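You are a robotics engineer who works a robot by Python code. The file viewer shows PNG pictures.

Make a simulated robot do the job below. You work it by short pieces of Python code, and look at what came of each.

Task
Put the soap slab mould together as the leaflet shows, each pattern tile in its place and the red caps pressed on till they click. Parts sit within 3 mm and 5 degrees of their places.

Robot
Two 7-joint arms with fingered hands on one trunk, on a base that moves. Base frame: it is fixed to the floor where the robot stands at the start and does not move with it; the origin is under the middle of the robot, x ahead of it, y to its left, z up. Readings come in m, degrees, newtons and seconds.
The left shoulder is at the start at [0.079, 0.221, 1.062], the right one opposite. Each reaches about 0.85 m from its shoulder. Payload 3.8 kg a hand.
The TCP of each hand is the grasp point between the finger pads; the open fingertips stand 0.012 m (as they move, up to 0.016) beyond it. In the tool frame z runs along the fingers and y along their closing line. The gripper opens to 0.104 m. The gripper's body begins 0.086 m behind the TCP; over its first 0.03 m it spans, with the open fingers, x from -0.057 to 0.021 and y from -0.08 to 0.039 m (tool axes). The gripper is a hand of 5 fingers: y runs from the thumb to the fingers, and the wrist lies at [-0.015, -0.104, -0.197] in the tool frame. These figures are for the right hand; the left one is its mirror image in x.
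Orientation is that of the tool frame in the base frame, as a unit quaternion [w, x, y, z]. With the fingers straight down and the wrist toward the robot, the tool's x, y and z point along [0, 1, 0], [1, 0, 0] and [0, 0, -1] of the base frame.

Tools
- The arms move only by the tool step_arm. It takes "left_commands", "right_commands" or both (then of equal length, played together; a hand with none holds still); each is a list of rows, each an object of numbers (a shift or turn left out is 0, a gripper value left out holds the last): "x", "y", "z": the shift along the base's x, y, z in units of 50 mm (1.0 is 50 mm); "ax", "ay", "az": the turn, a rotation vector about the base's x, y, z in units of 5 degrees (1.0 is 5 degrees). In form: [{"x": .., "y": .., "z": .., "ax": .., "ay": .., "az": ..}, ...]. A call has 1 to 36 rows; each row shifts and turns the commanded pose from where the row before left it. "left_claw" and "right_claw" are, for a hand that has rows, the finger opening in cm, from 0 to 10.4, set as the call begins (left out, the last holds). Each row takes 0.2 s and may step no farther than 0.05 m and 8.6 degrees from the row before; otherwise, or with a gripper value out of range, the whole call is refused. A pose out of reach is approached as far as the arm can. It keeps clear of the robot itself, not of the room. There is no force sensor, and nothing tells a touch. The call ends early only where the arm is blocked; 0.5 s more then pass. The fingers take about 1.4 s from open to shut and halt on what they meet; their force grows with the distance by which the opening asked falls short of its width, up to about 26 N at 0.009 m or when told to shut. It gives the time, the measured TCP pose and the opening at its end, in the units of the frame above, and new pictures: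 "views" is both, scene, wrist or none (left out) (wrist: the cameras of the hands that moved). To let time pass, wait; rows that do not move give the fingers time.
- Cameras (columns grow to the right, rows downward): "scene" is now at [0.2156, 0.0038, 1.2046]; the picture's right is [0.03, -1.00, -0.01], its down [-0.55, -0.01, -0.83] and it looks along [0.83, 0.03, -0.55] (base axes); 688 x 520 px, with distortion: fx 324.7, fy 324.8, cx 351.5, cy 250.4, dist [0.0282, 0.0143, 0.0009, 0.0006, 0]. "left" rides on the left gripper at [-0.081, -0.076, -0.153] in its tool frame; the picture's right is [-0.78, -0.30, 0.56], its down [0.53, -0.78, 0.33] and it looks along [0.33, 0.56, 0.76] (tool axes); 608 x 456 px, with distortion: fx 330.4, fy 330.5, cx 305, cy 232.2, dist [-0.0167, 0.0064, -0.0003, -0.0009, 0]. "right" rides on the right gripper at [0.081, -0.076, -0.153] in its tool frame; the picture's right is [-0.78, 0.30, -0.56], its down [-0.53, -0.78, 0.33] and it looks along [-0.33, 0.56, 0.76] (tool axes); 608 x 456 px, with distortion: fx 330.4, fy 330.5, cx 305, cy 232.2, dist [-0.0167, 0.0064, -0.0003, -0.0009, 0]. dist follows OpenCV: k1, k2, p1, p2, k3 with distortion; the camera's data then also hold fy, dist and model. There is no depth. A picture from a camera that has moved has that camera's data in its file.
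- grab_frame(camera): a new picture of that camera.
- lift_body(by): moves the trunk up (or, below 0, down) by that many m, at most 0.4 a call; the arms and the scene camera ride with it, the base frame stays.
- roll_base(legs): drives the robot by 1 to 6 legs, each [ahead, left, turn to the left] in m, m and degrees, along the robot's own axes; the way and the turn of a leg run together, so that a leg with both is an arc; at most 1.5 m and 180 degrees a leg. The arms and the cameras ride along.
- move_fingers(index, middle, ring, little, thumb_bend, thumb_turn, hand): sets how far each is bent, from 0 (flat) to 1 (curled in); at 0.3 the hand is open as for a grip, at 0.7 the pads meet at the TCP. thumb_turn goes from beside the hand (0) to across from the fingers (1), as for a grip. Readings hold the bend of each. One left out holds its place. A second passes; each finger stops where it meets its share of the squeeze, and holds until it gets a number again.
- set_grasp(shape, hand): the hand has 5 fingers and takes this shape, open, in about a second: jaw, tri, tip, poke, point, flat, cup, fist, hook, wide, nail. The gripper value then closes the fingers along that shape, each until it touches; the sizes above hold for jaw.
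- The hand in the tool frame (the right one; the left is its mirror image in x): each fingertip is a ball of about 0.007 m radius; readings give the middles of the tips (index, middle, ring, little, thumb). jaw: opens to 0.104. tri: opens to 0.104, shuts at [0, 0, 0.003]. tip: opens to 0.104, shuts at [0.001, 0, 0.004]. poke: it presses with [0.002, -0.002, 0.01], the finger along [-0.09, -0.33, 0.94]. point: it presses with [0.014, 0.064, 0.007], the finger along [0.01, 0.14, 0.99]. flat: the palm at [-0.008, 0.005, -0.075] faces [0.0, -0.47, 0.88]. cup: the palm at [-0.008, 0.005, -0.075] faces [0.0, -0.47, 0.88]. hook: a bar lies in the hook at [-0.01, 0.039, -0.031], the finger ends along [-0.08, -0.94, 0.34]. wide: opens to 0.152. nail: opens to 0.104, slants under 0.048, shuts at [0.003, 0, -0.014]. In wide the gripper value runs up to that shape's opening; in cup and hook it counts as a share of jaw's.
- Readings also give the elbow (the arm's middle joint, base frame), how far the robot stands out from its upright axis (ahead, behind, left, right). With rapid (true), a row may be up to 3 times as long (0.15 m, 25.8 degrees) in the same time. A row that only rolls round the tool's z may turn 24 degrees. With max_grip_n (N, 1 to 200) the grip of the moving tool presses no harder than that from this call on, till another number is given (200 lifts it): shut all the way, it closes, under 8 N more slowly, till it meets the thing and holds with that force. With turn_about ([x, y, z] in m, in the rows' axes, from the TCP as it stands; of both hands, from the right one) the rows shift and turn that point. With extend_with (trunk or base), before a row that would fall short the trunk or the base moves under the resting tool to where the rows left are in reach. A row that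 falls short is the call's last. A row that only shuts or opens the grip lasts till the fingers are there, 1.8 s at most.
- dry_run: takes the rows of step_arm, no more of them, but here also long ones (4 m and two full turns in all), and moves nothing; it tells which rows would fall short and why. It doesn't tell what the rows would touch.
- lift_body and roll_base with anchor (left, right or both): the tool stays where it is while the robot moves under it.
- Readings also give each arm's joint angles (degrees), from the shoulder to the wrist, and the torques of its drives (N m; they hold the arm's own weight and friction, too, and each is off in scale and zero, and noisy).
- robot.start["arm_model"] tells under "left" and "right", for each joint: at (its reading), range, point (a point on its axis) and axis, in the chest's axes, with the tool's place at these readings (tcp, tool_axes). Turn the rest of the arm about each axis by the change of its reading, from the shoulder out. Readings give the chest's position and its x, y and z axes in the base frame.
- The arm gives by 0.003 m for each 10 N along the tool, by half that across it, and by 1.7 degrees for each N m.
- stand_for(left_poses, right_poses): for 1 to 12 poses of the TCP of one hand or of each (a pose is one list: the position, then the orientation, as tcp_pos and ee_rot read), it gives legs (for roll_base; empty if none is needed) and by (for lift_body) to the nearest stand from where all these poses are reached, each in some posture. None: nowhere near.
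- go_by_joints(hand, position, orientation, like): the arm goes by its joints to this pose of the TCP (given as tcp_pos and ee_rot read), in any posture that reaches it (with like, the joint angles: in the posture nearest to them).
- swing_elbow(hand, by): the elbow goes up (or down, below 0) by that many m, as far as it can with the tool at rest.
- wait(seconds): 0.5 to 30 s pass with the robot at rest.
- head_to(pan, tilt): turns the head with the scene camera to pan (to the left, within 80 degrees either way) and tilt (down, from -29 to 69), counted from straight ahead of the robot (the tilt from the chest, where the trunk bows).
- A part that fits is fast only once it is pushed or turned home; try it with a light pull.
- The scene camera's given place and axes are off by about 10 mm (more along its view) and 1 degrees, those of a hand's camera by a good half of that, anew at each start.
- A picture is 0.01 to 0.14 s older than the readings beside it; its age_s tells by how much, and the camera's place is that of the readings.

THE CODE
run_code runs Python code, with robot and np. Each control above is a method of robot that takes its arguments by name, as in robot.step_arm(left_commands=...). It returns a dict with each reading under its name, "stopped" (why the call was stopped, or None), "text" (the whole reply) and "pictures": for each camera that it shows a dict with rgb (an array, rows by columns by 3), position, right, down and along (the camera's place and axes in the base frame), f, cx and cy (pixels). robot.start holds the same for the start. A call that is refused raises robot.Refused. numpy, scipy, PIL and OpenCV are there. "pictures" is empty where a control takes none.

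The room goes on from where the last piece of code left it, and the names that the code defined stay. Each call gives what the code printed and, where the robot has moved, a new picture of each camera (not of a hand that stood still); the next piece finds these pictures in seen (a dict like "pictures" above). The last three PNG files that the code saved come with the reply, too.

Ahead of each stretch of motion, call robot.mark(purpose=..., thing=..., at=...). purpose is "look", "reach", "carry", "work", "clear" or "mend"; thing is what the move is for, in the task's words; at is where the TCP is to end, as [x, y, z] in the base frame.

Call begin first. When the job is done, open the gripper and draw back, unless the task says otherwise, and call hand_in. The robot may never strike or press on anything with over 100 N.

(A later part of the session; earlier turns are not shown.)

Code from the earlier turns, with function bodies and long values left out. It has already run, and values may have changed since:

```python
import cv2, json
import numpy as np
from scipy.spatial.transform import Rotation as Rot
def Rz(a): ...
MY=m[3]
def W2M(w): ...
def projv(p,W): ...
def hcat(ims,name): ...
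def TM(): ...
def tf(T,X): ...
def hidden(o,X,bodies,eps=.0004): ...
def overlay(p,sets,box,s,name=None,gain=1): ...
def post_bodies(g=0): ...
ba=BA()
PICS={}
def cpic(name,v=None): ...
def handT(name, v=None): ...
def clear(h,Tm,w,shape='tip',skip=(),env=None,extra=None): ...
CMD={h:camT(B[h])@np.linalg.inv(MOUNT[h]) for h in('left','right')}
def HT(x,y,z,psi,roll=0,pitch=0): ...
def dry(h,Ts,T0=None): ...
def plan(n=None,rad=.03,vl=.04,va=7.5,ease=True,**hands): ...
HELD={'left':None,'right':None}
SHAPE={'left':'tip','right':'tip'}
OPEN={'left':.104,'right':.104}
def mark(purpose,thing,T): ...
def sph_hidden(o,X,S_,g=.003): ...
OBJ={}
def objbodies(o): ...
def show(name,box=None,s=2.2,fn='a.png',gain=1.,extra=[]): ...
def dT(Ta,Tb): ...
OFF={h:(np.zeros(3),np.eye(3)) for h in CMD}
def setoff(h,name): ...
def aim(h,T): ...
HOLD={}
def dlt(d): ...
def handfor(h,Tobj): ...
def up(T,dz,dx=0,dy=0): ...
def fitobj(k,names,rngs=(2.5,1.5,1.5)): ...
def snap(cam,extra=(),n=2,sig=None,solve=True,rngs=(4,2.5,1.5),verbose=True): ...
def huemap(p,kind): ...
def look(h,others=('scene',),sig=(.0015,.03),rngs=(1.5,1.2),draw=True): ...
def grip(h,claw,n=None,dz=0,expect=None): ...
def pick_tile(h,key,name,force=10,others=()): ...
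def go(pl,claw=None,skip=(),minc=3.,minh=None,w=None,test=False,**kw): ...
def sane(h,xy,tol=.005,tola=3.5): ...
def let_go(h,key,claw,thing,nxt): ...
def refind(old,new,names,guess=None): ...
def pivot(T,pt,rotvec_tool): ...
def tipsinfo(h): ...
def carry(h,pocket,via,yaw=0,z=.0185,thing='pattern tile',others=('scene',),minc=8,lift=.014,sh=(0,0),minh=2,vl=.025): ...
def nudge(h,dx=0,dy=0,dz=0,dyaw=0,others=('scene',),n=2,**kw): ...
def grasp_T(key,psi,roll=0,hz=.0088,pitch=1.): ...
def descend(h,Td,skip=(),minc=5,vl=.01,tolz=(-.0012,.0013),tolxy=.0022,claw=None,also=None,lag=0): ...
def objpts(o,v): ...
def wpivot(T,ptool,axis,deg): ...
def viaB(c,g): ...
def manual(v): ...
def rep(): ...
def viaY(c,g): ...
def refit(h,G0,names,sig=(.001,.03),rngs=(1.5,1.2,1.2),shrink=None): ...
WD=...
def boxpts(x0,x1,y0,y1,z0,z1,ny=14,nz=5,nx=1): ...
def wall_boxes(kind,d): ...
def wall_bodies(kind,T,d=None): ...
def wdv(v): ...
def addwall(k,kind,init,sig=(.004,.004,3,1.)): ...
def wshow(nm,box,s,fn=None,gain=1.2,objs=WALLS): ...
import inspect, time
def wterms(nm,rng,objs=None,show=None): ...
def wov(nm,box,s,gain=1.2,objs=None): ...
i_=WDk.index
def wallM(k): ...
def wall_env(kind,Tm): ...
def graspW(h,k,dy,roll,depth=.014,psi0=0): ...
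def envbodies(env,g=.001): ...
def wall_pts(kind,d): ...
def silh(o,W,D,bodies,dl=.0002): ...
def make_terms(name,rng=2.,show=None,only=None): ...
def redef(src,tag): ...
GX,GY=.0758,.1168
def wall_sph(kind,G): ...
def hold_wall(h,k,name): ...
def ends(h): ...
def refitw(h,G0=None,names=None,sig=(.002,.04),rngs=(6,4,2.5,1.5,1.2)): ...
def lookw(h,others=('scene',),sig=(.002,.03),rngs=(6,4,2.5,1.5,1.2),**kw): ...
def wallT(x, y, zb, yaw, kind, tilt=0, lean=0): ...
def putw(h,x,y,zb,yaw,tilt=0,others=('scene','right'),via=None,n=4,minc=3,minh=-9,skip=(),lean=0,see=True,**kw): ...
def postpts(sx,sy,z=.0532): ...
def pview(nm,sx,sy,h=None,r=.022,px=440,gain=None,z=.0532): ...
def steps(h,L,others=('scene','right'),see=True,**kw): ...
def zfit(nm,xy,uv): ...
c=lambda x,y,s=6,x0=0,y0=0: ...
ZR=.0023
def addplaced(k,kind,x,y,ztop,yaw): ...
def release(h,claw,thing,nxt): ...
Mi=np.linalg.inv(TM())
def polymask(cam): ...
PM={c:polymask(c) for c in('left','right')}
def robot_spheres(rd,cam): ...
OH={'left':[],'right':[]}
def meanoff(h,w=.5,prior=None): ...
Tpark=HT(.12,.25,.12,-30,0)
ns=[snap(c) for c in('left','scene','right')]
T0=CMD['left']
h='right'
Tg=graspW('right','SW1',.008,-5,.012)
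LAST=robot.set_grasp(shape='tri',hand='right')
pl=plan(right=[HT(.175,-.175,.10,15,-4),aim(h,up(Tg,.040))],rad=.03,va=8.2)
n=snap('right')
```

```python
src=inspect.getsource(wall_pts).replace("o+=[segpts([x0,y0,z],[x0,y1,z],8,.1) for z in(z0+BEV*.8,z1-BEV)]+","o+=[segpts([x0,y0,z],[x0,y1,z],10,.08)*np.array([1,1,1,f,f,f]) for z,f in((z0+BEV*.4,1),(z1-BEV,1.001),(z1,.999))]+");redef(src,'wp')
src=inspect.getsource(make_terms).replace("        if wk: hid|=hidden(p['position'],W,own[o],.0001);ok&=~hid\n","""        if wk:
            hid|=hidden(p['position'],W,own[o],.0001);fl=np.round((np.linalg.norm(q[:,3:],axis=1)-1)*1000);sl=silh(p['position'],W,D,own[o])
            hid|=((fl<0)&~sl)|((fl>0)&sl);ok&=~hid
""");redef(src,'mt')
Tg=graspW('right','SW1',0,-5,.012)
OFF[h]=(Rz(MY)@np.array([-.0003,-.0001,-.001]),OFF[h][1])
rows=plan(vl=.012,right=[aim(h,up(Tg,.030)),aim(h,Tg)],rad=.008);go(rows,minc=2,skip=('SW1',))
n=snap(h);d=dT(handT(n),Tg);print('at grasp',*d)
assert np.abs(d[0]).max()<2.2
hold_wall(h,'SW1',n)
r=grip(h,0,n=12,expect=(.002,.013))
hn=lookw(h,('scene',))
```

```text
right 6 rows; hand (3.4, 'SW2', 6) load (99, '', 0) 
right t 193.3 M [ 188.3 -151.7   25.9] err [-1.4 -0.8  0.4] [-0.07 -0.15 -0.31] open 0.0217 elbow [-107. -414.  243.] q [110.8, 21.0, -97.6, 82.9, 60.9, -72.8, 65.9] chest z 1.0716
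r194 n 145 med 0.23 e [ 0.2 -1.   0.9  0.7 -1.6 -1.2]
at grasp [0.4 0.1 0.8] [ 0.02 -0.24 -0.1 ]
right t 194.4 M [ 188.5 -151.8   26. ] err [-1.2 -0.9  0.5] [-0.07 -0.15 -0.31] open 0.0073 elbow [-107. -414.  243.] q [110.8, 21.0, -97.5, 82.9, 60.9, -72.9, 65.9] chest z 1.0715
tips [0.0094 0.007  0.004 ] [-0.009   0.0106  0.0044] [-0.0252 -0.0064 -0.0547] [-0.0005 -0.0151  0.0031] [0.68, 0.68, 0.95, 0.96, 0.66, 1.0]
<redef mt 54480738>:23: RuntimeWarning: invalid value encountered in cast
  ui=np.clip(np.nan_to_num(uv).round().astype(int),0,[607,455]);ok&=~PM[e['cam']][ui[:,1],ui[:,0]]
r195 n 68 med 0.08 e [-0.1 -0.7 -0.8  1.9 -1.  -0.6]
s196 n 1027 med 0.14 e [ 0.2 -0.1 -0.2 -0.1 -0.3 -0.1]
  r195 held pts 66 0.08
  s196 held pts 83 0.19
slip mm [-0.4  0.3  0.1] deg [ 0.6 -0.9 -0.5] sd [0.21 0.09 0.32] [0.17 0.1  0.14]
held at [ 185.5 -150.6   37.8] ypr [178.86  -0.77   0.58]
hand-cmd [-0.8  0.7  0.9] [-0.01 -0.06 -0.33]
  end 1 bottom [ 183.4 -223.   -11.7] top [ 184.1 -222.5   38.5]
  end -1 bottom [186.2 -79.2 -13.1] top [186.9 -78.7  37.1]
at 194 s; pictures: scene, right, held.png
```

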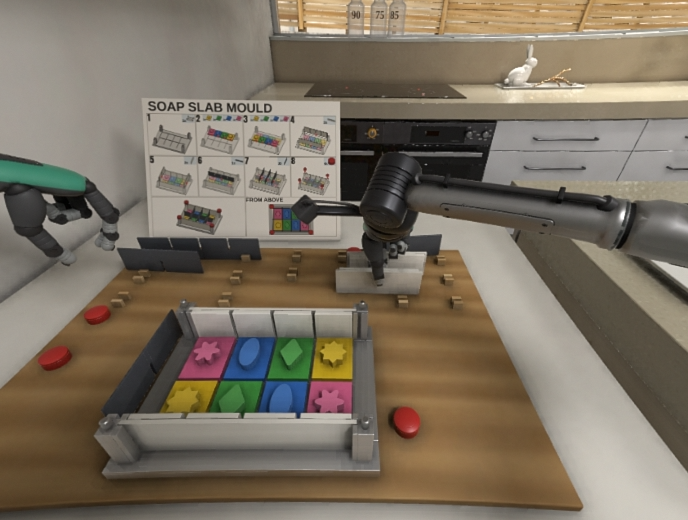

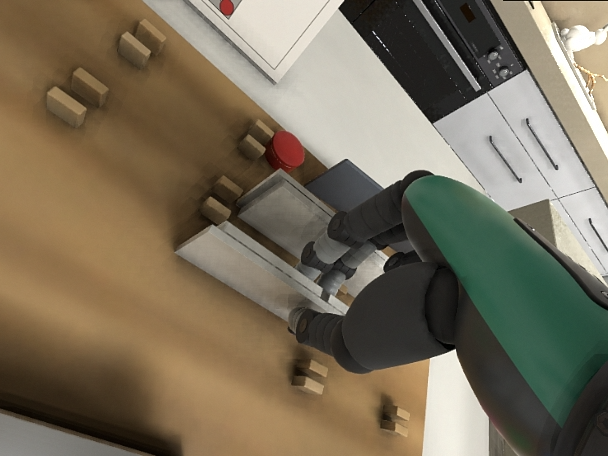

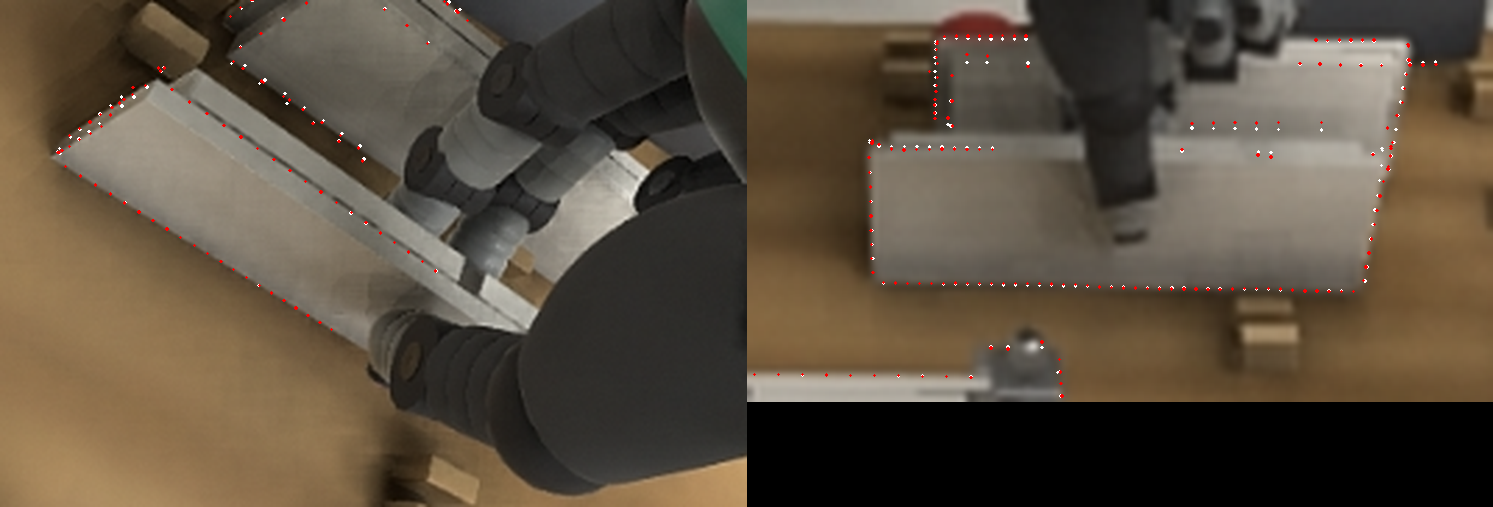

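```python
import warnings;warnings.filterwarnings('ignore',category=RuntimeWarning)
def coarsew(k,names,sig=(.002,.001,.001,.03,.06,.06),verbose=True,seed=0):
    rg=np.random.default_rng(seed);data=[];T0,q=objpts(k,ba.v);own=objbodies(k)
    for nm in names:
        e=PICS[nm];p=cpic(nm);W=tf(T0,q[:,:3]);D=q[:,3:]@T0[:3,:3].T
        bod=post_bodies()+list(e['occ'])+[b for o in e['objs'] if o!=k for b in objbodies(o)]
        ok=~hidden(p['position'],W,bod)&~hidden(p['position'],W,own,.0001)&(((W-p['position'])@p['along'])>.03)
        fl=np.round((np.linalg.norm(q[:,3:],axis=1)-1)*1000);sl=silh(p['position'],W,D,own);ok&=~(((fl<0)&~sl)|((fl>0)&sl))
        if OBJ[k]['kind'] in('DL','DS'): ok&=sl
        if e.get('sph') is not None: ok&=~sph_hidden(p['position'],W,e['sph'])
        uv=np.nan_to_num(projv(p,W),nan=-99,posinf=-99,neginf=-99).clip(-99,9999);Hh,Ww=p['rgb'].shape[:2];ok&=(uv[:,0]>3)&(uv[:,0]<Ww-4)&(uv[:,1]>3)&(uv[:,1]<Hh-4)
        if e.get('pm'): ui=np.clip(uv.round().astype(int),0,[607,455]);ok&=~PM[e['cam']][ui[:,1],ui[:,0]]
        if ok.sum()<3: continue
        d=projv(p,W[ok]+D[ok]*1e-4)-uv[ok];d/=np.linalg.norm(d,axis=1)[:,None]+1e-12
        data.append((p,q[ok,:3],np.c_[-d[:,1],d[:,0]],np.where(sl[ok],1.,.5)))
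    v0=ba.v[k].copy();Tb=T0@np.linalg.inv(dlt(v0));sig=np.array(sig);mu=v0.copy();C=np.diag(sig**2);best=None
    for it,bl in enumerate((2.2,2.2,1.6,1.6,1.2,1.2,.9,.9)):
        X=rg.multivariate_normal(mu,C,2500 if it<2 else 1200);X[0]=mu;Ts=np.array([Tb@dlt(x) for x in X]);sc=np.zeros(len(X))
        for p,P,nn,w in data:
            im=cv2.GaussianBlur(np.log(p['rgb'].astype('f4')+12),(0,0),bl);gx=cv2.Sobel(im,cv2.CV_32F,1,0)/8*bl;gy=cv2.Sobel(im,cv2.CV_32F,0,1)/8*bl
            Wd=np.einsum('kij,nj->kni',Ts[:,:3,:3],P)+Ts[:,None,:3,3];U=np.nan_to_num(projv(p,Wd)).astype('f4')
            g=cv2.remap(gx,U[...,0],U[...,1],cv2.INTER_LINEAR)*nn[None,:,0,None]+cv2.remap(gy,U[...,0],U[...,1],cv2.INTER_LINEAR)*nn[None,:,1,None]
            sc+=(np.sqrt(np.linalg.norm(g,axis=2))*w).sum(1)
        sc-=.15*(((X-v0)/sig)**2).sum(1)
        i=np.argsort(-sc)[:40];mu=X[i[:15]].mean(0) if it else X[i].mean(0);C=np.cov(X[i].T)*1.5+np.diag((sig*.03)**2);best=X[i[0]]
    ba.v[k][:]=best
    if verbose: print('  coarse',(best[:3]*1000).round(1),np.degrees(best[3:]).round(1))
src=inspect.getsource(look).replace("    for rng in rngs:\n","    if CO[0] is not None and H_['kind'] in('LW','SW','DL','DS'): coarsew(k,names,CO[0])\n    for rng in rngs:\n");redef(src,'look')
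CO=[None];BIG=(.002,.001,.001,.03,.06,.06);SMALL=(.0008,.0006,.0008,.012,.02,.015)
def lookw(h,others=('scene',),sig=(.003,.06),rngs=(1.5,1.2,1.2),co=None,**kw):
    CO[0]=co
    try: hn=look(h,others,sig,rngs,**kw)
    finally: CO[0]=None
    HELD[h]=wall_sph(HOLD[h]['kind'],HOLD[h]['G']);ends(h);return hn
t0=time.time();hn=lookw(h,('scene',),co=BIG);print(time.time()-t0)
r=robot.grab_frame(camera='right');print(r.keys())
```

```text
r197 n 68 med 0.07 e [-0.1 -0.7 -0.8  1.9 -1.  -0.7]
s198 n 1030 med 0.14 e [ 0.2 -0.1 -0.2 -0.1 -0.3 -0.1]
  coarse [-0.7  0.7  0.4] [-0.7 -1.   0.3]
  r197 held pts 67 0.06
  s198 held pts 81 0.18
slip mm [-0.9  0.5  0.1] deg [-0.6 -1.   0.4] sd [0.22 0.11 0.32] [0.2  0.1  0.15]
held at [ 186.4 -151.    37.9] ypr [179.22  -1.82  -0.  ]
hand-cmd [-0.8  0.7  0.9] [-0.05 -0.05 -0.33]
  end 1 bottom [ 183.8 -222.9  -12.3] top [ 185.4 -223.    37.9]
  end -1 bottom [185.8 -79.1 -12.3] top [187.4 -79.1  37.9]
9.457426071166992
dict_keys(['stopped', 'text', 'taken', 'pictures'])
at 194 s; pictures: held.png
```

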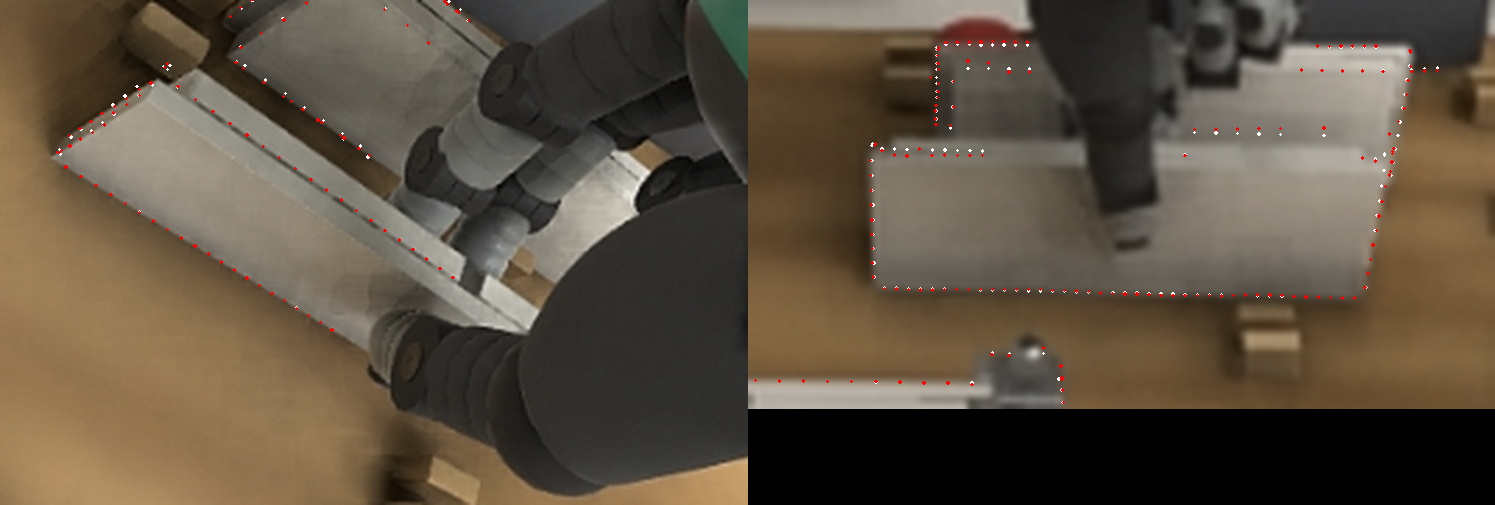

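```python
def research(h,d0=(0,0,0,0,0,0),co=None,G0=None,names=None,rngs=(1.5,1.2,1.2)):
    names=names or HOLD[h]['names'];k=[o for o in PICS[names[0]]['objs'] if o[0]=='h'][0];hn=names[0]
    G=(HOLD[h]['G'] if G0 is None else G0)@dlt(np.r_[np.array(d0[:3])/1e3,np.radians(d0[3:])])
    OBJ[k]['T']=lambda v:handT(hn,v)@G@dlt(v[k]);ba.v[k][:]=0
    if co is not None: coarsew(k,names,co)
    refitw(h,G@dlt(ba.v[k]),names,(.002,.04),rngs)
research(h,(4.2,0,0,0,4.8,0),BIG)
```

```text
coarse [ 1.6 -0.9 -0.1] [ 0.9  1.8 -0.5]
[(62, np.float64(0.09)), (109, np.float64(0.18))]
slip mm [-1.   0.5 -0.8] deg [-0.9 -0.8  0.5] held at [ 181.6 -150.6   37.1] ypr [179.27   4.14  -0.07]
hand-cmd [-0.8  0.6  0.9] [-0.02 -0.12 -0.28]
  end 1 bottom [ 184.4 -222.5  -13.1] top [ 180.7 -222.5   37. ]
  end -1 bottom [186.2 -78.7 -12.9] top [182.5 -78.7  37.1]
at 194 s; pictures: held.png
```

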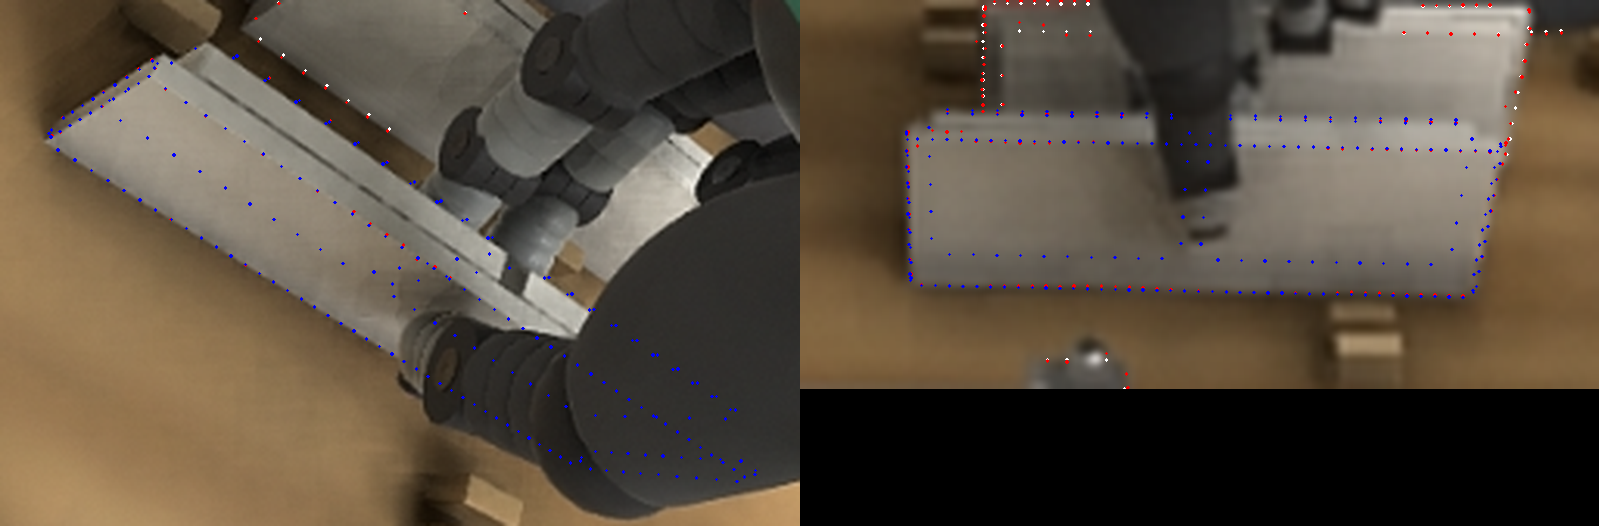

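```python
BEV=.002;ba.v['wd'][i_('tp')]=.0063;WD.update(wdv(ba.v))
src=inspect.getsource(wall_pts).replace("(z0+BEV*.4,1)","(z0+.0001,1)").replace("(y0+BEV*.5,y1-BEV*.5)","(y0+.0004,y1-.0004)");redef(src,'wp')
d_=wdv(ba.v);P_=wall_pts('SW',d_);HOLD[h]['pts']=lambda v,P=P_:P;HOLD[h]['bodies']=lambda T,d=d_:wall_bodies('SW',T,d)
mark('carry','first short wall',handfor(h,wallT(0,-GY,ZR,-90,'SW')))
OFF[h]=(Rz(MY)@np.array([-.0003,0,-.0005]),np.eye(3))
W_=[up(CMD[h],.035,-.004),aim(h,handfor(h,wallT(.165,-.15,.075,190,'SW',0,2))),aim(h,handfor(h,wallT(.09,-.135,.088,228,'SW'))),aim(h,handfor(h,wallT(.01,-GY,.084,266,'SW'))),aim(h,handfor(h,wallT(0,-GY,.074,270,'SW')))]
pl=plan(right=W_,rad=.025,vl=.028,va=7)
go(pl,minc=2,minh=3)
hn=lookw(h,('scene',),co=(.003,.001,.001,.03,.08,.08))
```

```text
right 17 rows; hand (10.2, 'SW2', 1) load (8.0, 'rack9', 1) 
right t 198.2 M [  -1.6 -112.1  113.5] err [-1.5 -1.8 -0.1] [-0.    0.22 -0.3 ] open 0.0047 elbow [-141. -489.  236.] q [107.8, 37.0, -77.0, 107.0, 105.0, -71.0, -22.2] chest z 1.0716
r199 n 704 med 0.13 e [-1.  -0.1 -0.9  0.3  1.6 -0.6]
s200 n 963 med 0.14 e [ 0.2 -0.2 -0.2 -0.3 -0.2  0.2]
  coarse [ 2.2 -1.9 -0.1] [ 1.7 -2.4 -4. ]
  r199 held pts 57 0.07
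  s200 held pts 56 0.25
slip mm [ 1.9 -1.8  1.2] deg [ 0.9 -2.8 -3.3] sd [0.15 0.1  0.32] [0.19 0.09 0.1 ]
held at [  -1.4 -119.5  125.5] ypr [-93.52  -2.77   0.94]
hand-cmd [ 0.1 -0.8 -0.4] [-0.02  0.08 -0.2 ]
  end 1 bottom [  71.  -126.3   76.6] top [  70.4 -123.8  126.7]
  end -1 bottom [ -72.5 -117.6   74.2] top [ -73.2 -115.1  124.3]
at 198 s; pictures: scene, right, held.png
```

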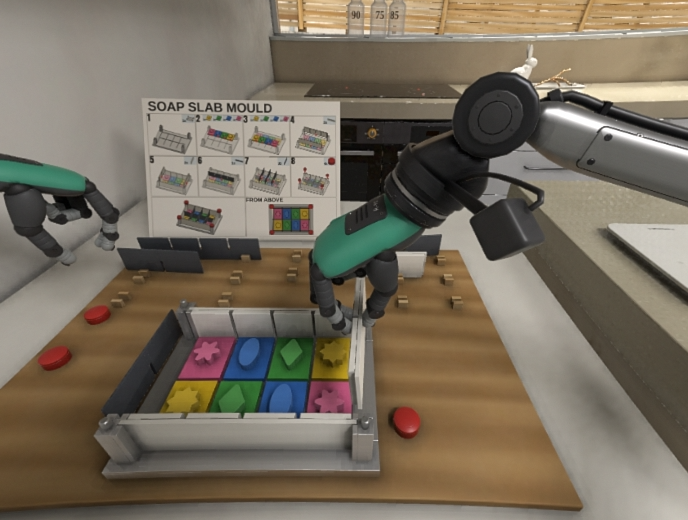

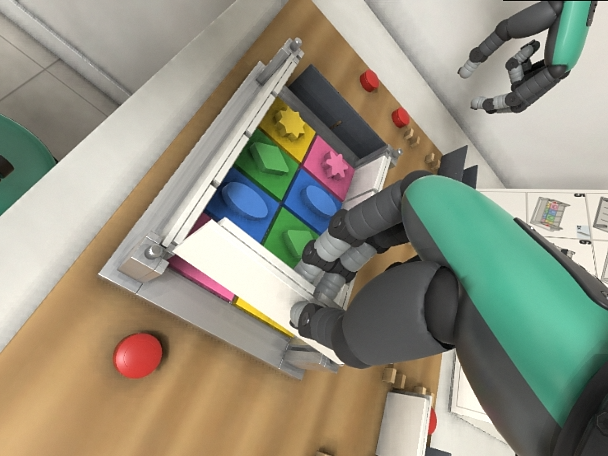

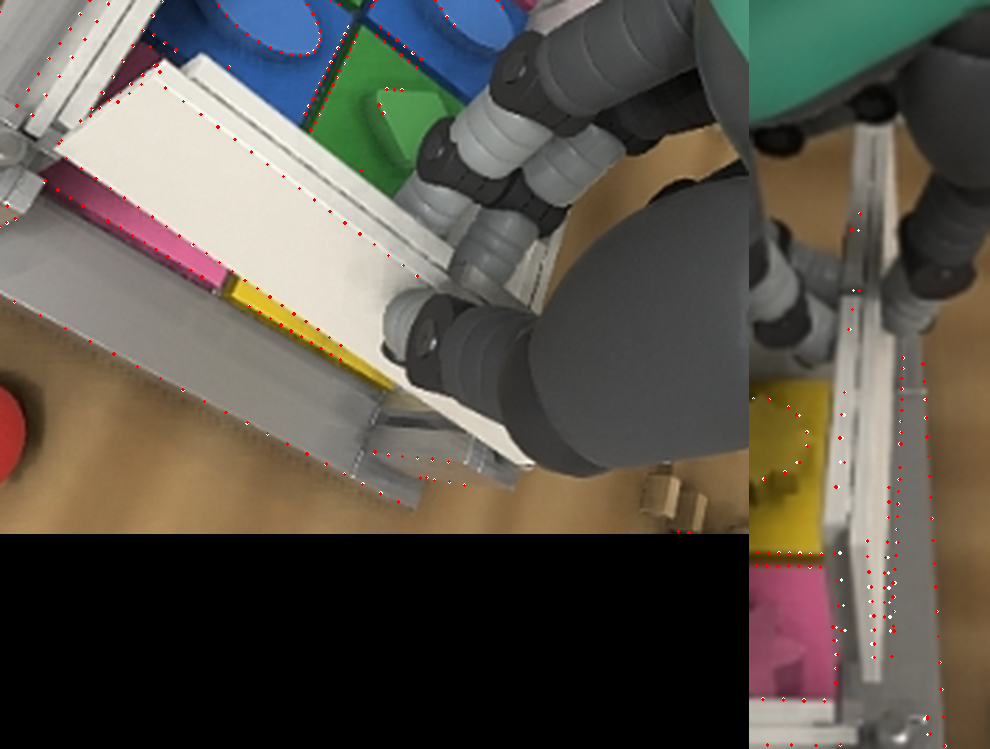

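```python
ns=HOLD[h]['names']
overlay(cpic(ns[0]),[],(160,200,360,380),7,'a.png',.95)
overlay(cpic(ns[1]),[],(335,270,385,430),8,'b.png',1.1)
print(np.array(LAST['right_fingertips']),LAST['right_bend'])
```

```text
[[ 0.008   0.009   0.0035]
 [-0.0103  0.008   0.004 ]
 [-0.0251 -0.0044 -0.0667]
 [-0.0374 -0.0055 -0.0707]
 [-0.0002 -0.0124  0.0027]] [0.68, 0.69, 1.0, 1.0, 0.68, 1.0]
at 198 s; pictures: a.png, b.png
```

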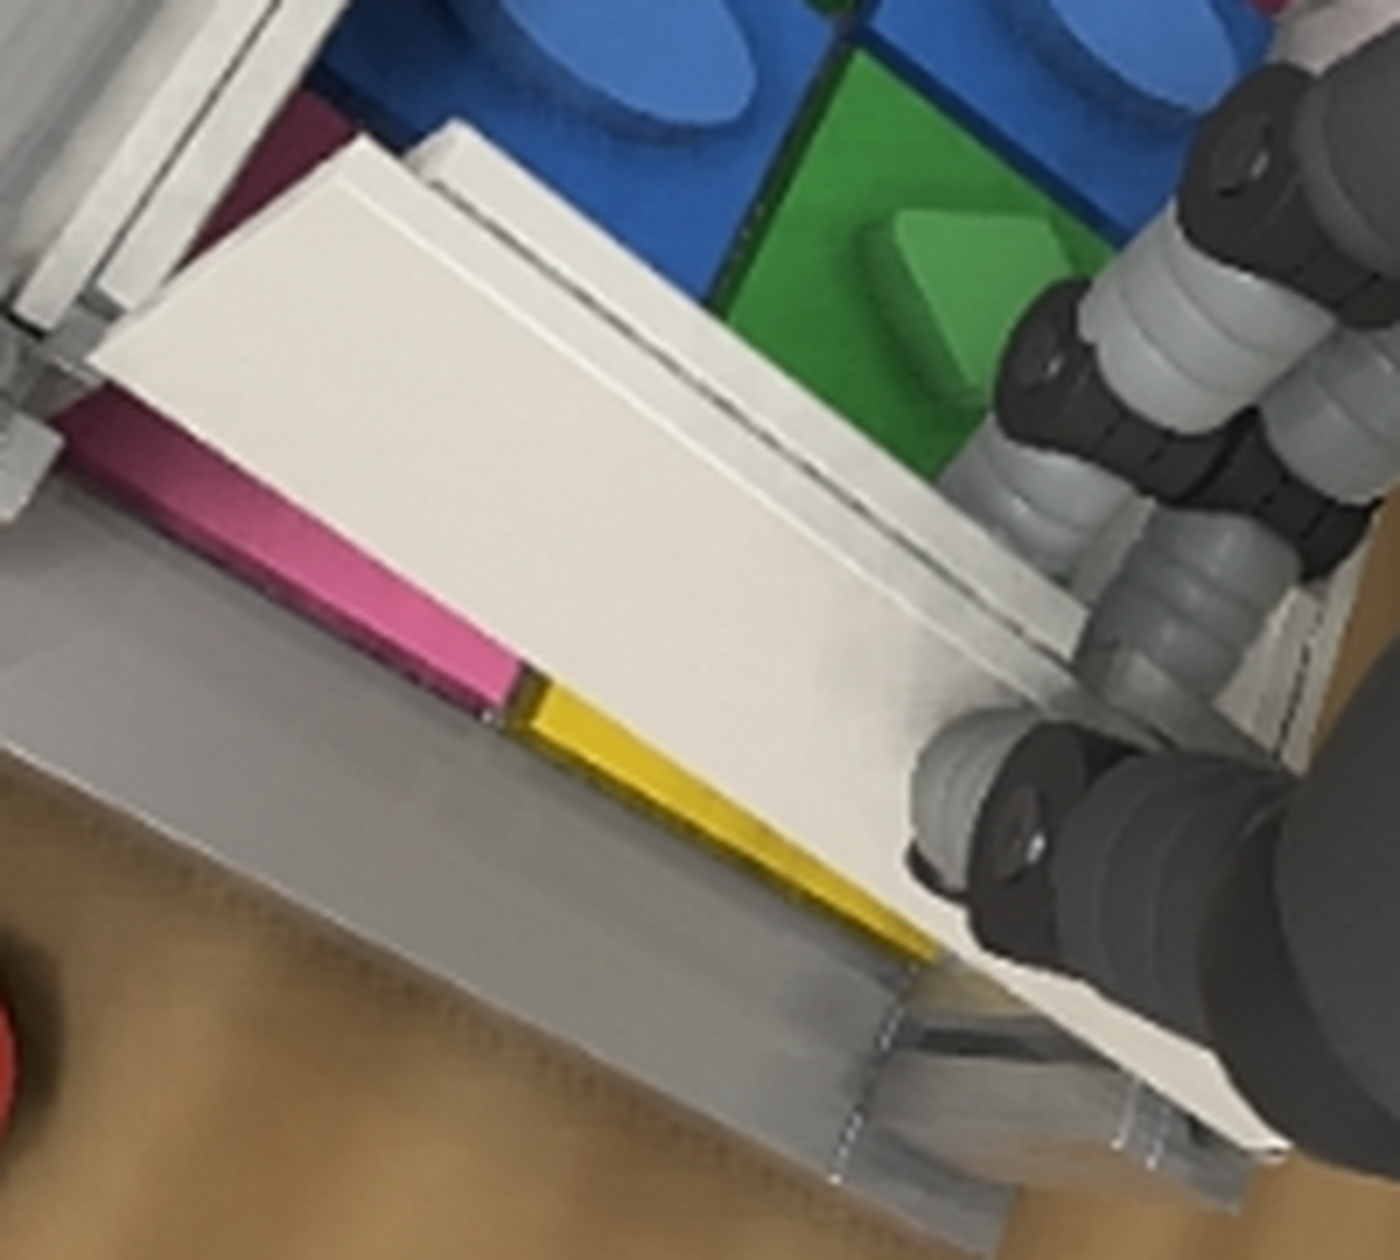

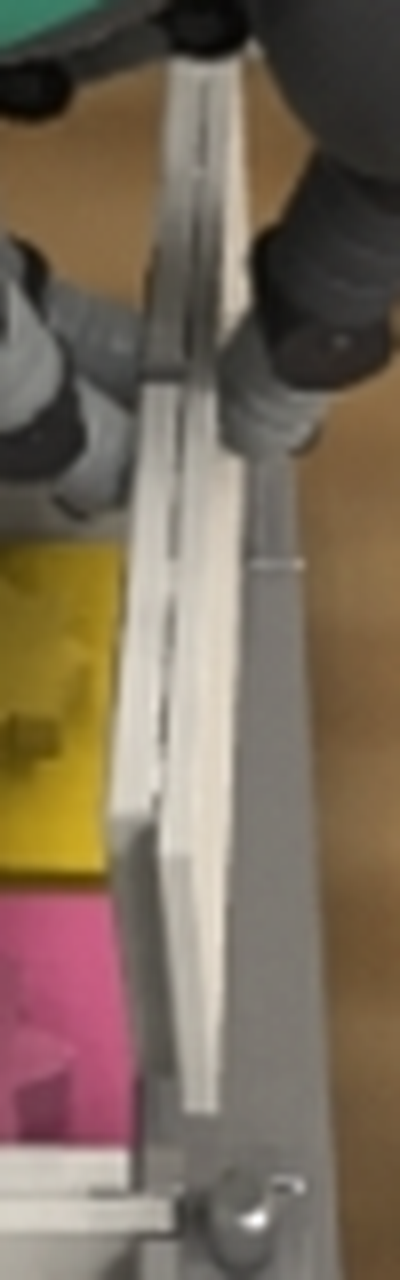

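```python
def corners(h,obs,names=None,refine=(1.5,1.2,1.2)):
    names=names or HOLD[h]['names'];k=[o for o in PICS[names[0]]['objs'] if o[0]=='h'][0];hn=names[0];G=HOLD[h]['G'].copy()
    OBJ[k]['T']=lambda v:handT(hn,v)@G@dlt(v[k]);ba.v[k][:]=0;ba.pr[k]=(np.zeros(6),np.array([.005]*3+[.1]*3))
    f=lambda v:np.concatenate([projv(cpic(names[i],v),tf(OBJ[k]['T'](v),P))-(np.array(px)/s+np.array(o)-.5) for i,o,s,L in obs for P,px in L])/.5
    ba.solve([(f,[k],False)],[k]);print('corner res px',(f(ba.v)*.5).round(1))
    G1=G@dlt(ba.v[k]);Tm=np.linalg.inv(TM())@handT(hn)@G1;print('by corners',(Tm[:3,3]*1000).round(1),Rot.from_matrix(Tm[:3,:3]).as_euler('ZYX',degrees=True).round(2))
    refitw(h,G1,names,(.001,.02),refine)
d=wdv(ba.v);t,L,H,tp,Lp=d['tb']/2,d['LbS']/2,d['H'],d['tp'],d['LpS']/2
corners(h,[(0,(160,200),7,[((t,-L,0),(328,180)),((-t,-L,0),(362,133)),((t,-L,-H),(88,360)),((-t-tp,-Lp,0),(455,118)),((t,L,-H),(1272,1160))]),
 (1,(335,270),8,[((-t,-L,0),(161,852)),((t,-L,0),(191,853)),((-t,-L,-H),(184,1112)),((t,-L,-H),(217,1113)),((-t-tp,-Lp,0),(108,812))])])
```

```text
corner res px [-0.   0.  -0.4  0.3  0.8  0.7  0.  -1.3 -0.9 -0.1 -0.   0.1  1.   0.1 -0.2 -0.8  0.1 -0.8 -0.2  0.4]
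by corners [  -0.2 -116.6  119.2] [-93.6   -3.6    1.36]
[(60, np.float64(0.08)), (89, np.float64(0.24))]
slip mm [-0.5 -0.  -1.1] deg [-0.6 -0.3  0.2] held at [  -0.2 -116.2  118. ] ypr [-93.44  -3.89   0.74]
hand-cmd [ 0.  -0.8 -0.4] [-0.02  0.08 -0.2 ]
  end 1 bottom [  72.1 -123.9   68.9] top [  71.6 -120.4  119. ]
  end -1 bottom [ -71.5 -115.4   67. ] top [ -72.  -111.9  117.1]
at 198 s; pictures: held.png
```

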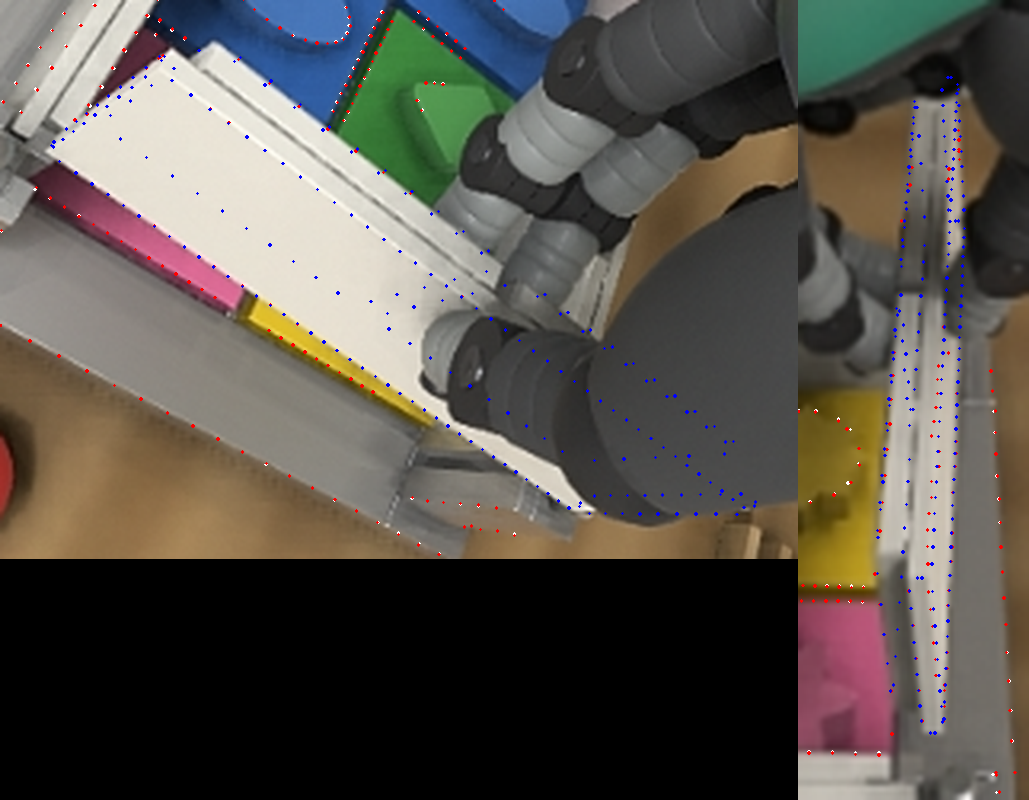

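```python
def tipsW(h):
    t=np.array(LAST[h+'_fingertips'])[[0,1,4]];print('tips in part frame',(tf(np.linalg.inv(HOLD[h]['G']),t)*1000).round(1).tolist(),'open',LAST[h+'_opening'])
tipsW(h)
G1=HOLD[h]['G'].copy()
hn=lookw(h,('scene',),draw=False,sig=(.001,.02));tipsW(h)
```

```text
tips in part frame [[-13.9, -8.5, -8.6], [-14.0, 9.8, -7.7], [7.0, 0.8, -7.2]] open 0.0047
r201 n 699 med 0.13 e [-1.  -0.1 -0.9  0.4  1.6 -0.6]
s202 n 943 med 0.14 e [ 0.3 -0.2 -0.2 -0.4 -0.3  0.2]
  r201 held pts 60 0.09
  s202 held pts 90 0.26
slip mm [-0.2  0.1 -0.3] deg [-0.1 -0.1  0.1] sd [0.13 0.1  0.26] [0.17 0.08 0.08]
held at [  -0.1 -116.1  117.8] ypr [-93.38  -3.95   0.65]
hand-cmd [ 0.1 -0.8 -0.4] [-0.02  0.09 -0.2 ]
  end 1 bottom [  72.1 -123.7   68.5] top [  71.7 -120.2  118.6]
  end -1 bottom [ -71.5 -115.4   66.9] top [ -71.9 -111.9  117. ]
tips in part frame [[-13.8, -8.5, -8.3], [-13.8, 9.8, -7.4], [7.1, 0.8, -7.0]] open 0.0047
at 198 s; pictures: none, as the robot has not moved
```

```python
OH['right']=[];meanoff('right',prior=(0,-.4,-.5))
Tg=aim(h,handfor(h,wallT(0,-GY,.063,-90,'SW')))
go(plan(n=4,rad=0,ease=False,right=[up(Tg,.003),Tg]),claw={h:0},minc=3,minh=1,max_grip_n=20)
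hn=lookw(h,('scene',),co=SMALL);tipsW(h)
```

```text
aim off [ 0.  -0.6 -0.5]
right 4 rows; hand (70.2, 'LW2p', 4) load (3.5, 'pinFR', 4) 
right t 199.4 M [  -1.6 -112.4  109.2] err [-1.2 -1.4 -0.2] [-0.11  0.01 -0.16] open 0.0042 elbow [-146. -500.  224.] q [104.3, 38.9, -75.1, 107.1, 107.5, -69.0, -28.2] chest z 1.0715
r203 n 610 med 0.14 e [-0.1 -0.4  0.2  1.  -0.2  0.5]
s204 n 966 med 0.14 e [ 0.3 -0.1 -0.1 -0.2 -0.4  0.1]
  coarse [ 0.9  0.8 -0.5] [ 1.1  2.7 -2.7]
  r203 held pts 58 0.07
  s204 held pts 67 0.15
slip mm [ 0.8  0.8 -0.4] deg [ 1.6  2.8 -2.9] sd [0.11 0.1  0.23] [0.17 0.08 0.07]
held at [   0.9 -118.   112.3] ypr [-92.71   2.87   1.62]
hand-cmd [ 0.  -1.  -0.9] [-0.04  0.   -0.09]
  end 1 bottom [  74.2 -119.    64.2] top [  72.7 -121.5  114.3]
  end -1 bottom [ -69.4 -112.    60.1] top [ -71.  -114.5  110.3]
tips in part frame [[-13.0, -10.9, -8.5], [-12.4, 12.3, -7.6], [6.1, 0.6, -6.0]] open 0.0042
at 199 s; pictures: scene, right, held.png
```

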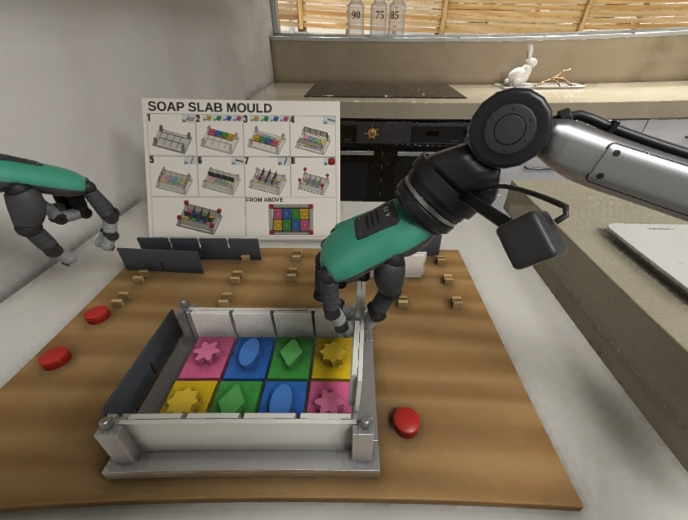

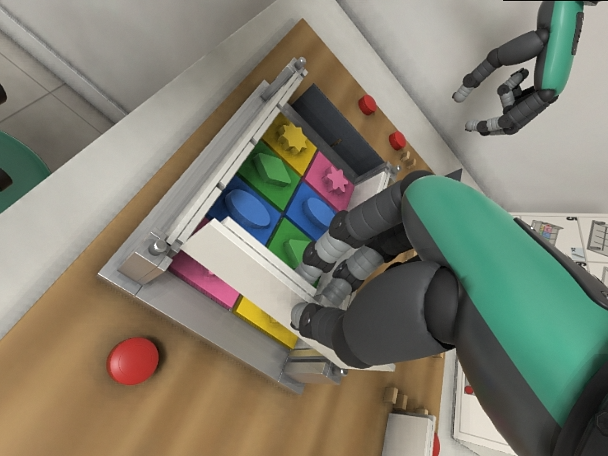

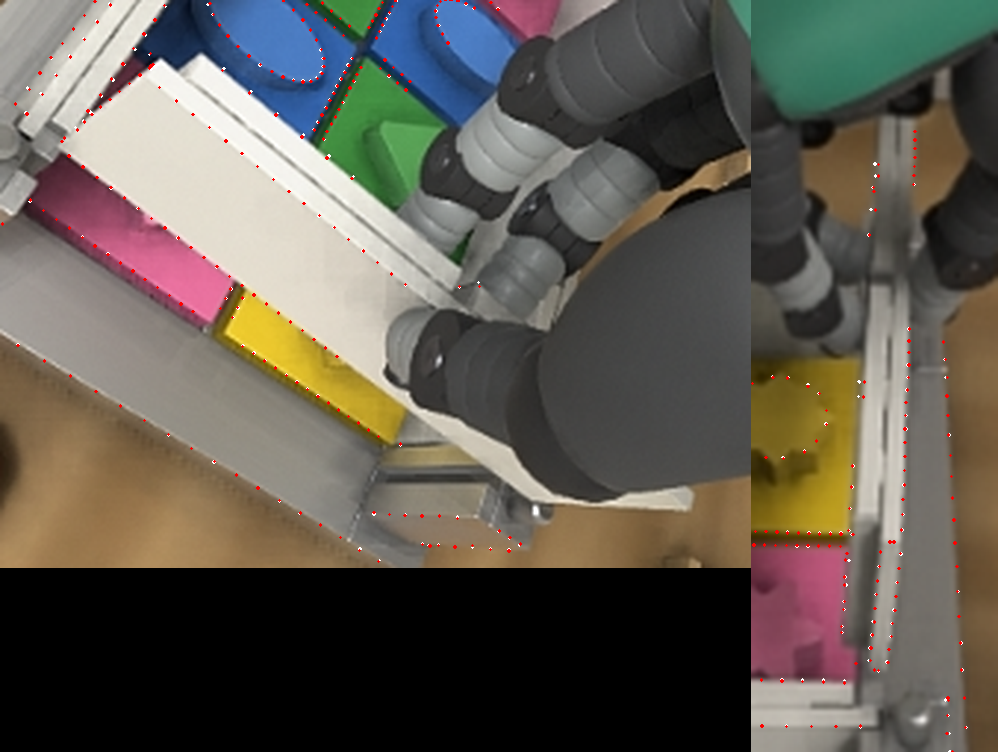

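```python
def setpoly(cam,P):
    m=np.zeros((456,608),'u1');cv2.fillPoly(m,[np.array(P,'i4')],1);PM[cam]=cv2.dilate(m,np.ones((5,5),'u1'))>0
setpoly('right',[(607,250),(520,218),(470,182),(420,168),(400,175),(340,208),(305,240),(293,266),(320,290),(297,298),(288,312),(292,333),(328,350),(344,365),(365,370),(392,365),(440,354),(454,352),(458,382),(488,432),(515,455),(607,455)])
research(h)
meanoff(h)
hn=putw(h,0,-GY,.0585,-90,others=('scene',),via=.003,n=4,co=SMALL);tipsW(h)
```

```text
[(77, np.float64(0.07)), (67, np.float64(0.17))]
slip mm [-0.1  0.  -0.2] deg [-0.1 -0.   0. ] held at [   0.9 -117.9  112.1] ypr [-92.7    2.85   1.56]
hand-cmd [ 0.  -1.  -0.9] [-0.03 -0.   -0.09]
  end 1 bottom [  74.2 -119.    64. ] top [  72.7 -121.4  114.1]
  end -1 bottom [ -69.5 -112.    60.1] top [ -70.9 -114.4  110.2]
aim off [ 0.  -0.9 -0.8]
right 4 rows; hand (69.2, 'LW1p', 4) load (2.3, 'pinFR', 1) 
right t 200.6 M [  -3.1 -112.   105.2] err [-1.4 -1.8 -0.4] [-0.09 -0.29 -0.16] open 0.0037 elbow [-139. -488.  224.] q [104.9, 36.3, -75.7, 104.5, 108.6, -72.5, -30.0] chest z 1.0715
r205 n 616 med 0.12 e [-0.6 -0.9  0.5 -0.2  1.3  0.6]
s206 n 956 med 0.14 e [ 0.2 -0.1 -0.2 -0.3 -0.3  0. ]
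  coarse [ 0.6 -0.6 -0.1] [-1.5  0.5  3.3]
  r205 held pts 73 0.1
  s206 held pts 78 0.17
slip mm [ 0.3 -0.  -0.3] deg [-2.5  0.4  3.6] sd [0.1  0.08 0.22] [0.16 0.08 0.06]
held at [  -0.3 -116.9  108.7] ypr [-86.54   0.37  -2.17]
hand-cmd [-0.2 -0.8 -0.5] [-0.07 -0.33 -0.29]
  end 1 bottom [  69.5 -112.3   55.8] top [  71.4 -112.5  106. ]
  end -1 bottom [ -74.  -121.1   61.3] top [ -72.  -121.3  111.5]
tips in part frame [[-13.9, -8.9, -7.9], [-13.5, 8.8, -6.1], [6.7, -0.7, -6.3]] open 0.0037
at 201 s; pictures: scene, right, held.png
```

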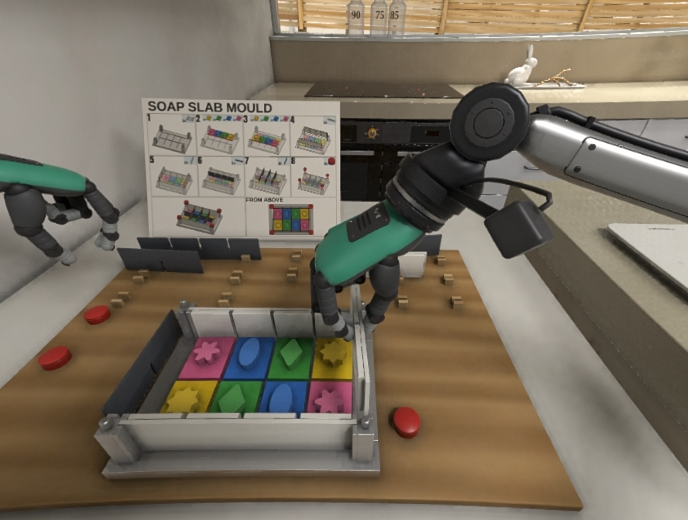

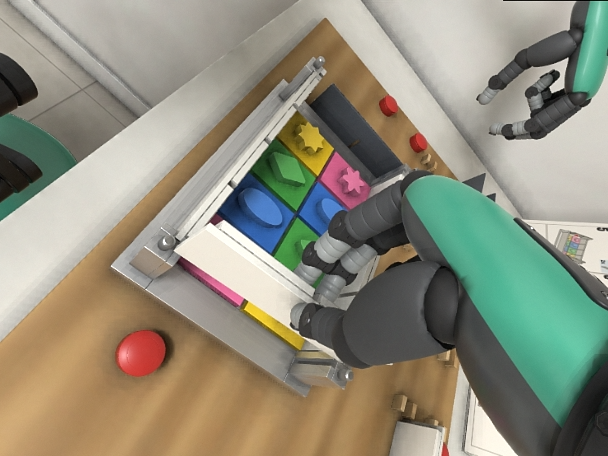

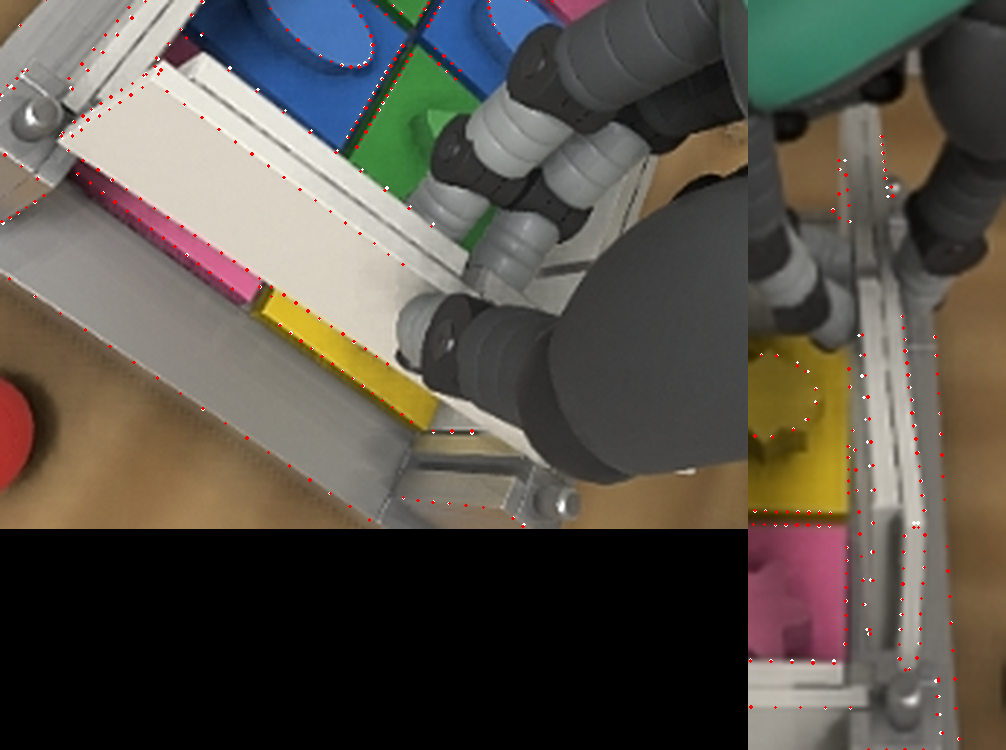

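```python
LAST=robot.wait(seconds=1.0);print(np.array(LAST['right_fingertips']),LAST['right_bend'])
hn=lookw(h,('scene',),co=SMALL);tipsW(h)
```

```text
[[ 0.0083  0.0066  0.0025]
 [-0.0053  0.0085  0.0041]
 [-0.0251 -0.0044 -0.0667]
 [-0.0374 -0.0055 -0.0707]
 [-0.0005 -0.013   0.0019]] [0.7, 0.69, 1.0, 1.0, 0.68, 1.0]
r207 n 612 med 0.12 e [-0.6 -1.   0.6 -0.3  1.6  0.6]
s208 n 970 med 0.15 e [ 0.2 -0.2 -0.2 -0.3 -0.3  0.1]
  coarse [ 2.2  0.2 -0.6] [ 0.6 -1.   3.5]
  r207 held pts 61 0.67
  s208 held pts 62 0.42
slip mm [ 1.6 -0.3 -1.4] deg [ 1.1 -1.8  3.6] sd [0.12 0.1  0.29] [0.2  0.12 0.1 ]
held at [  -0.7 -118.3  107.4] ypr [-82.83  -1.3   -1.04]
hand-cmd [-0.3 -0.6 -0.5] [-0.05 -0.34 -0.27]
  end 1 bottom [  69.9 -110.6   55.9] top [  70.7 -109.4  106. ]
  end -1 bottom [ -72.8 -128.5   58.5] top [ -72.  -127.3  108.7]
tips in part frame [[-14.4, -8.3, -5.3], [-16.0, 5.4, -6.0], [5.3, 0.0, -3.7]] open 0.0022
at 202 s; pictures: scene, held.png
```

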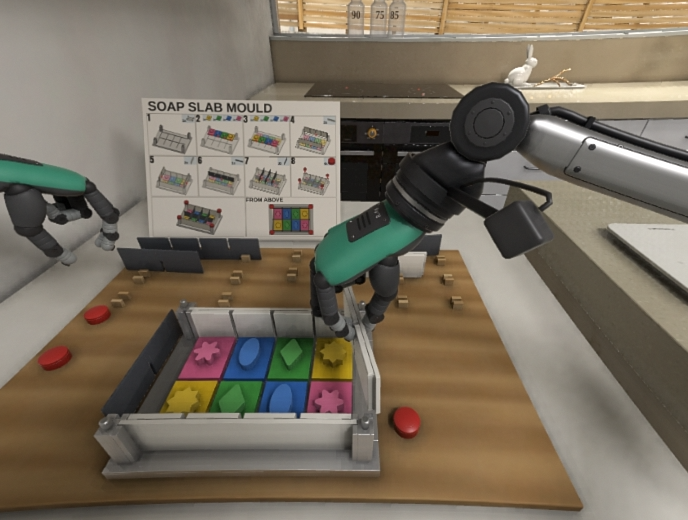

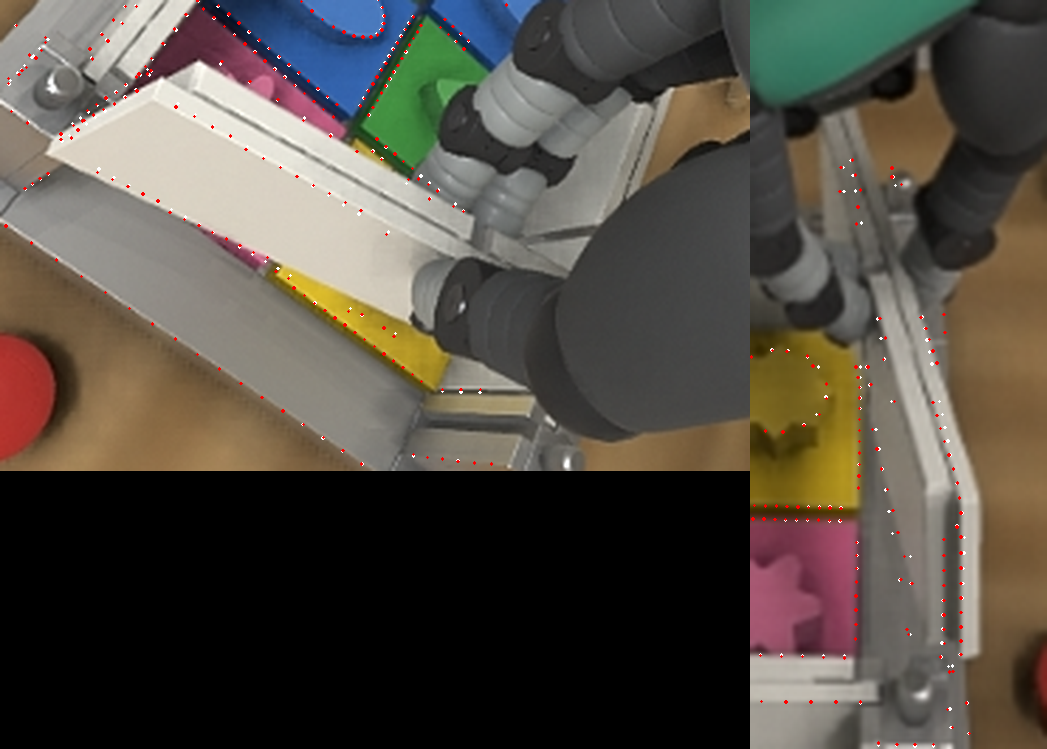

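```python
ns=HOLD[h]['names']
overlay(cpic(ns[0]),[],(150,210,350,370),7,'a.png',.95)
overlay(cpic(ns[1]),[],(330,275,395,430),8,'b.png',1.1)
```

```text
at 202 s; pictures: a.png, b.png
```

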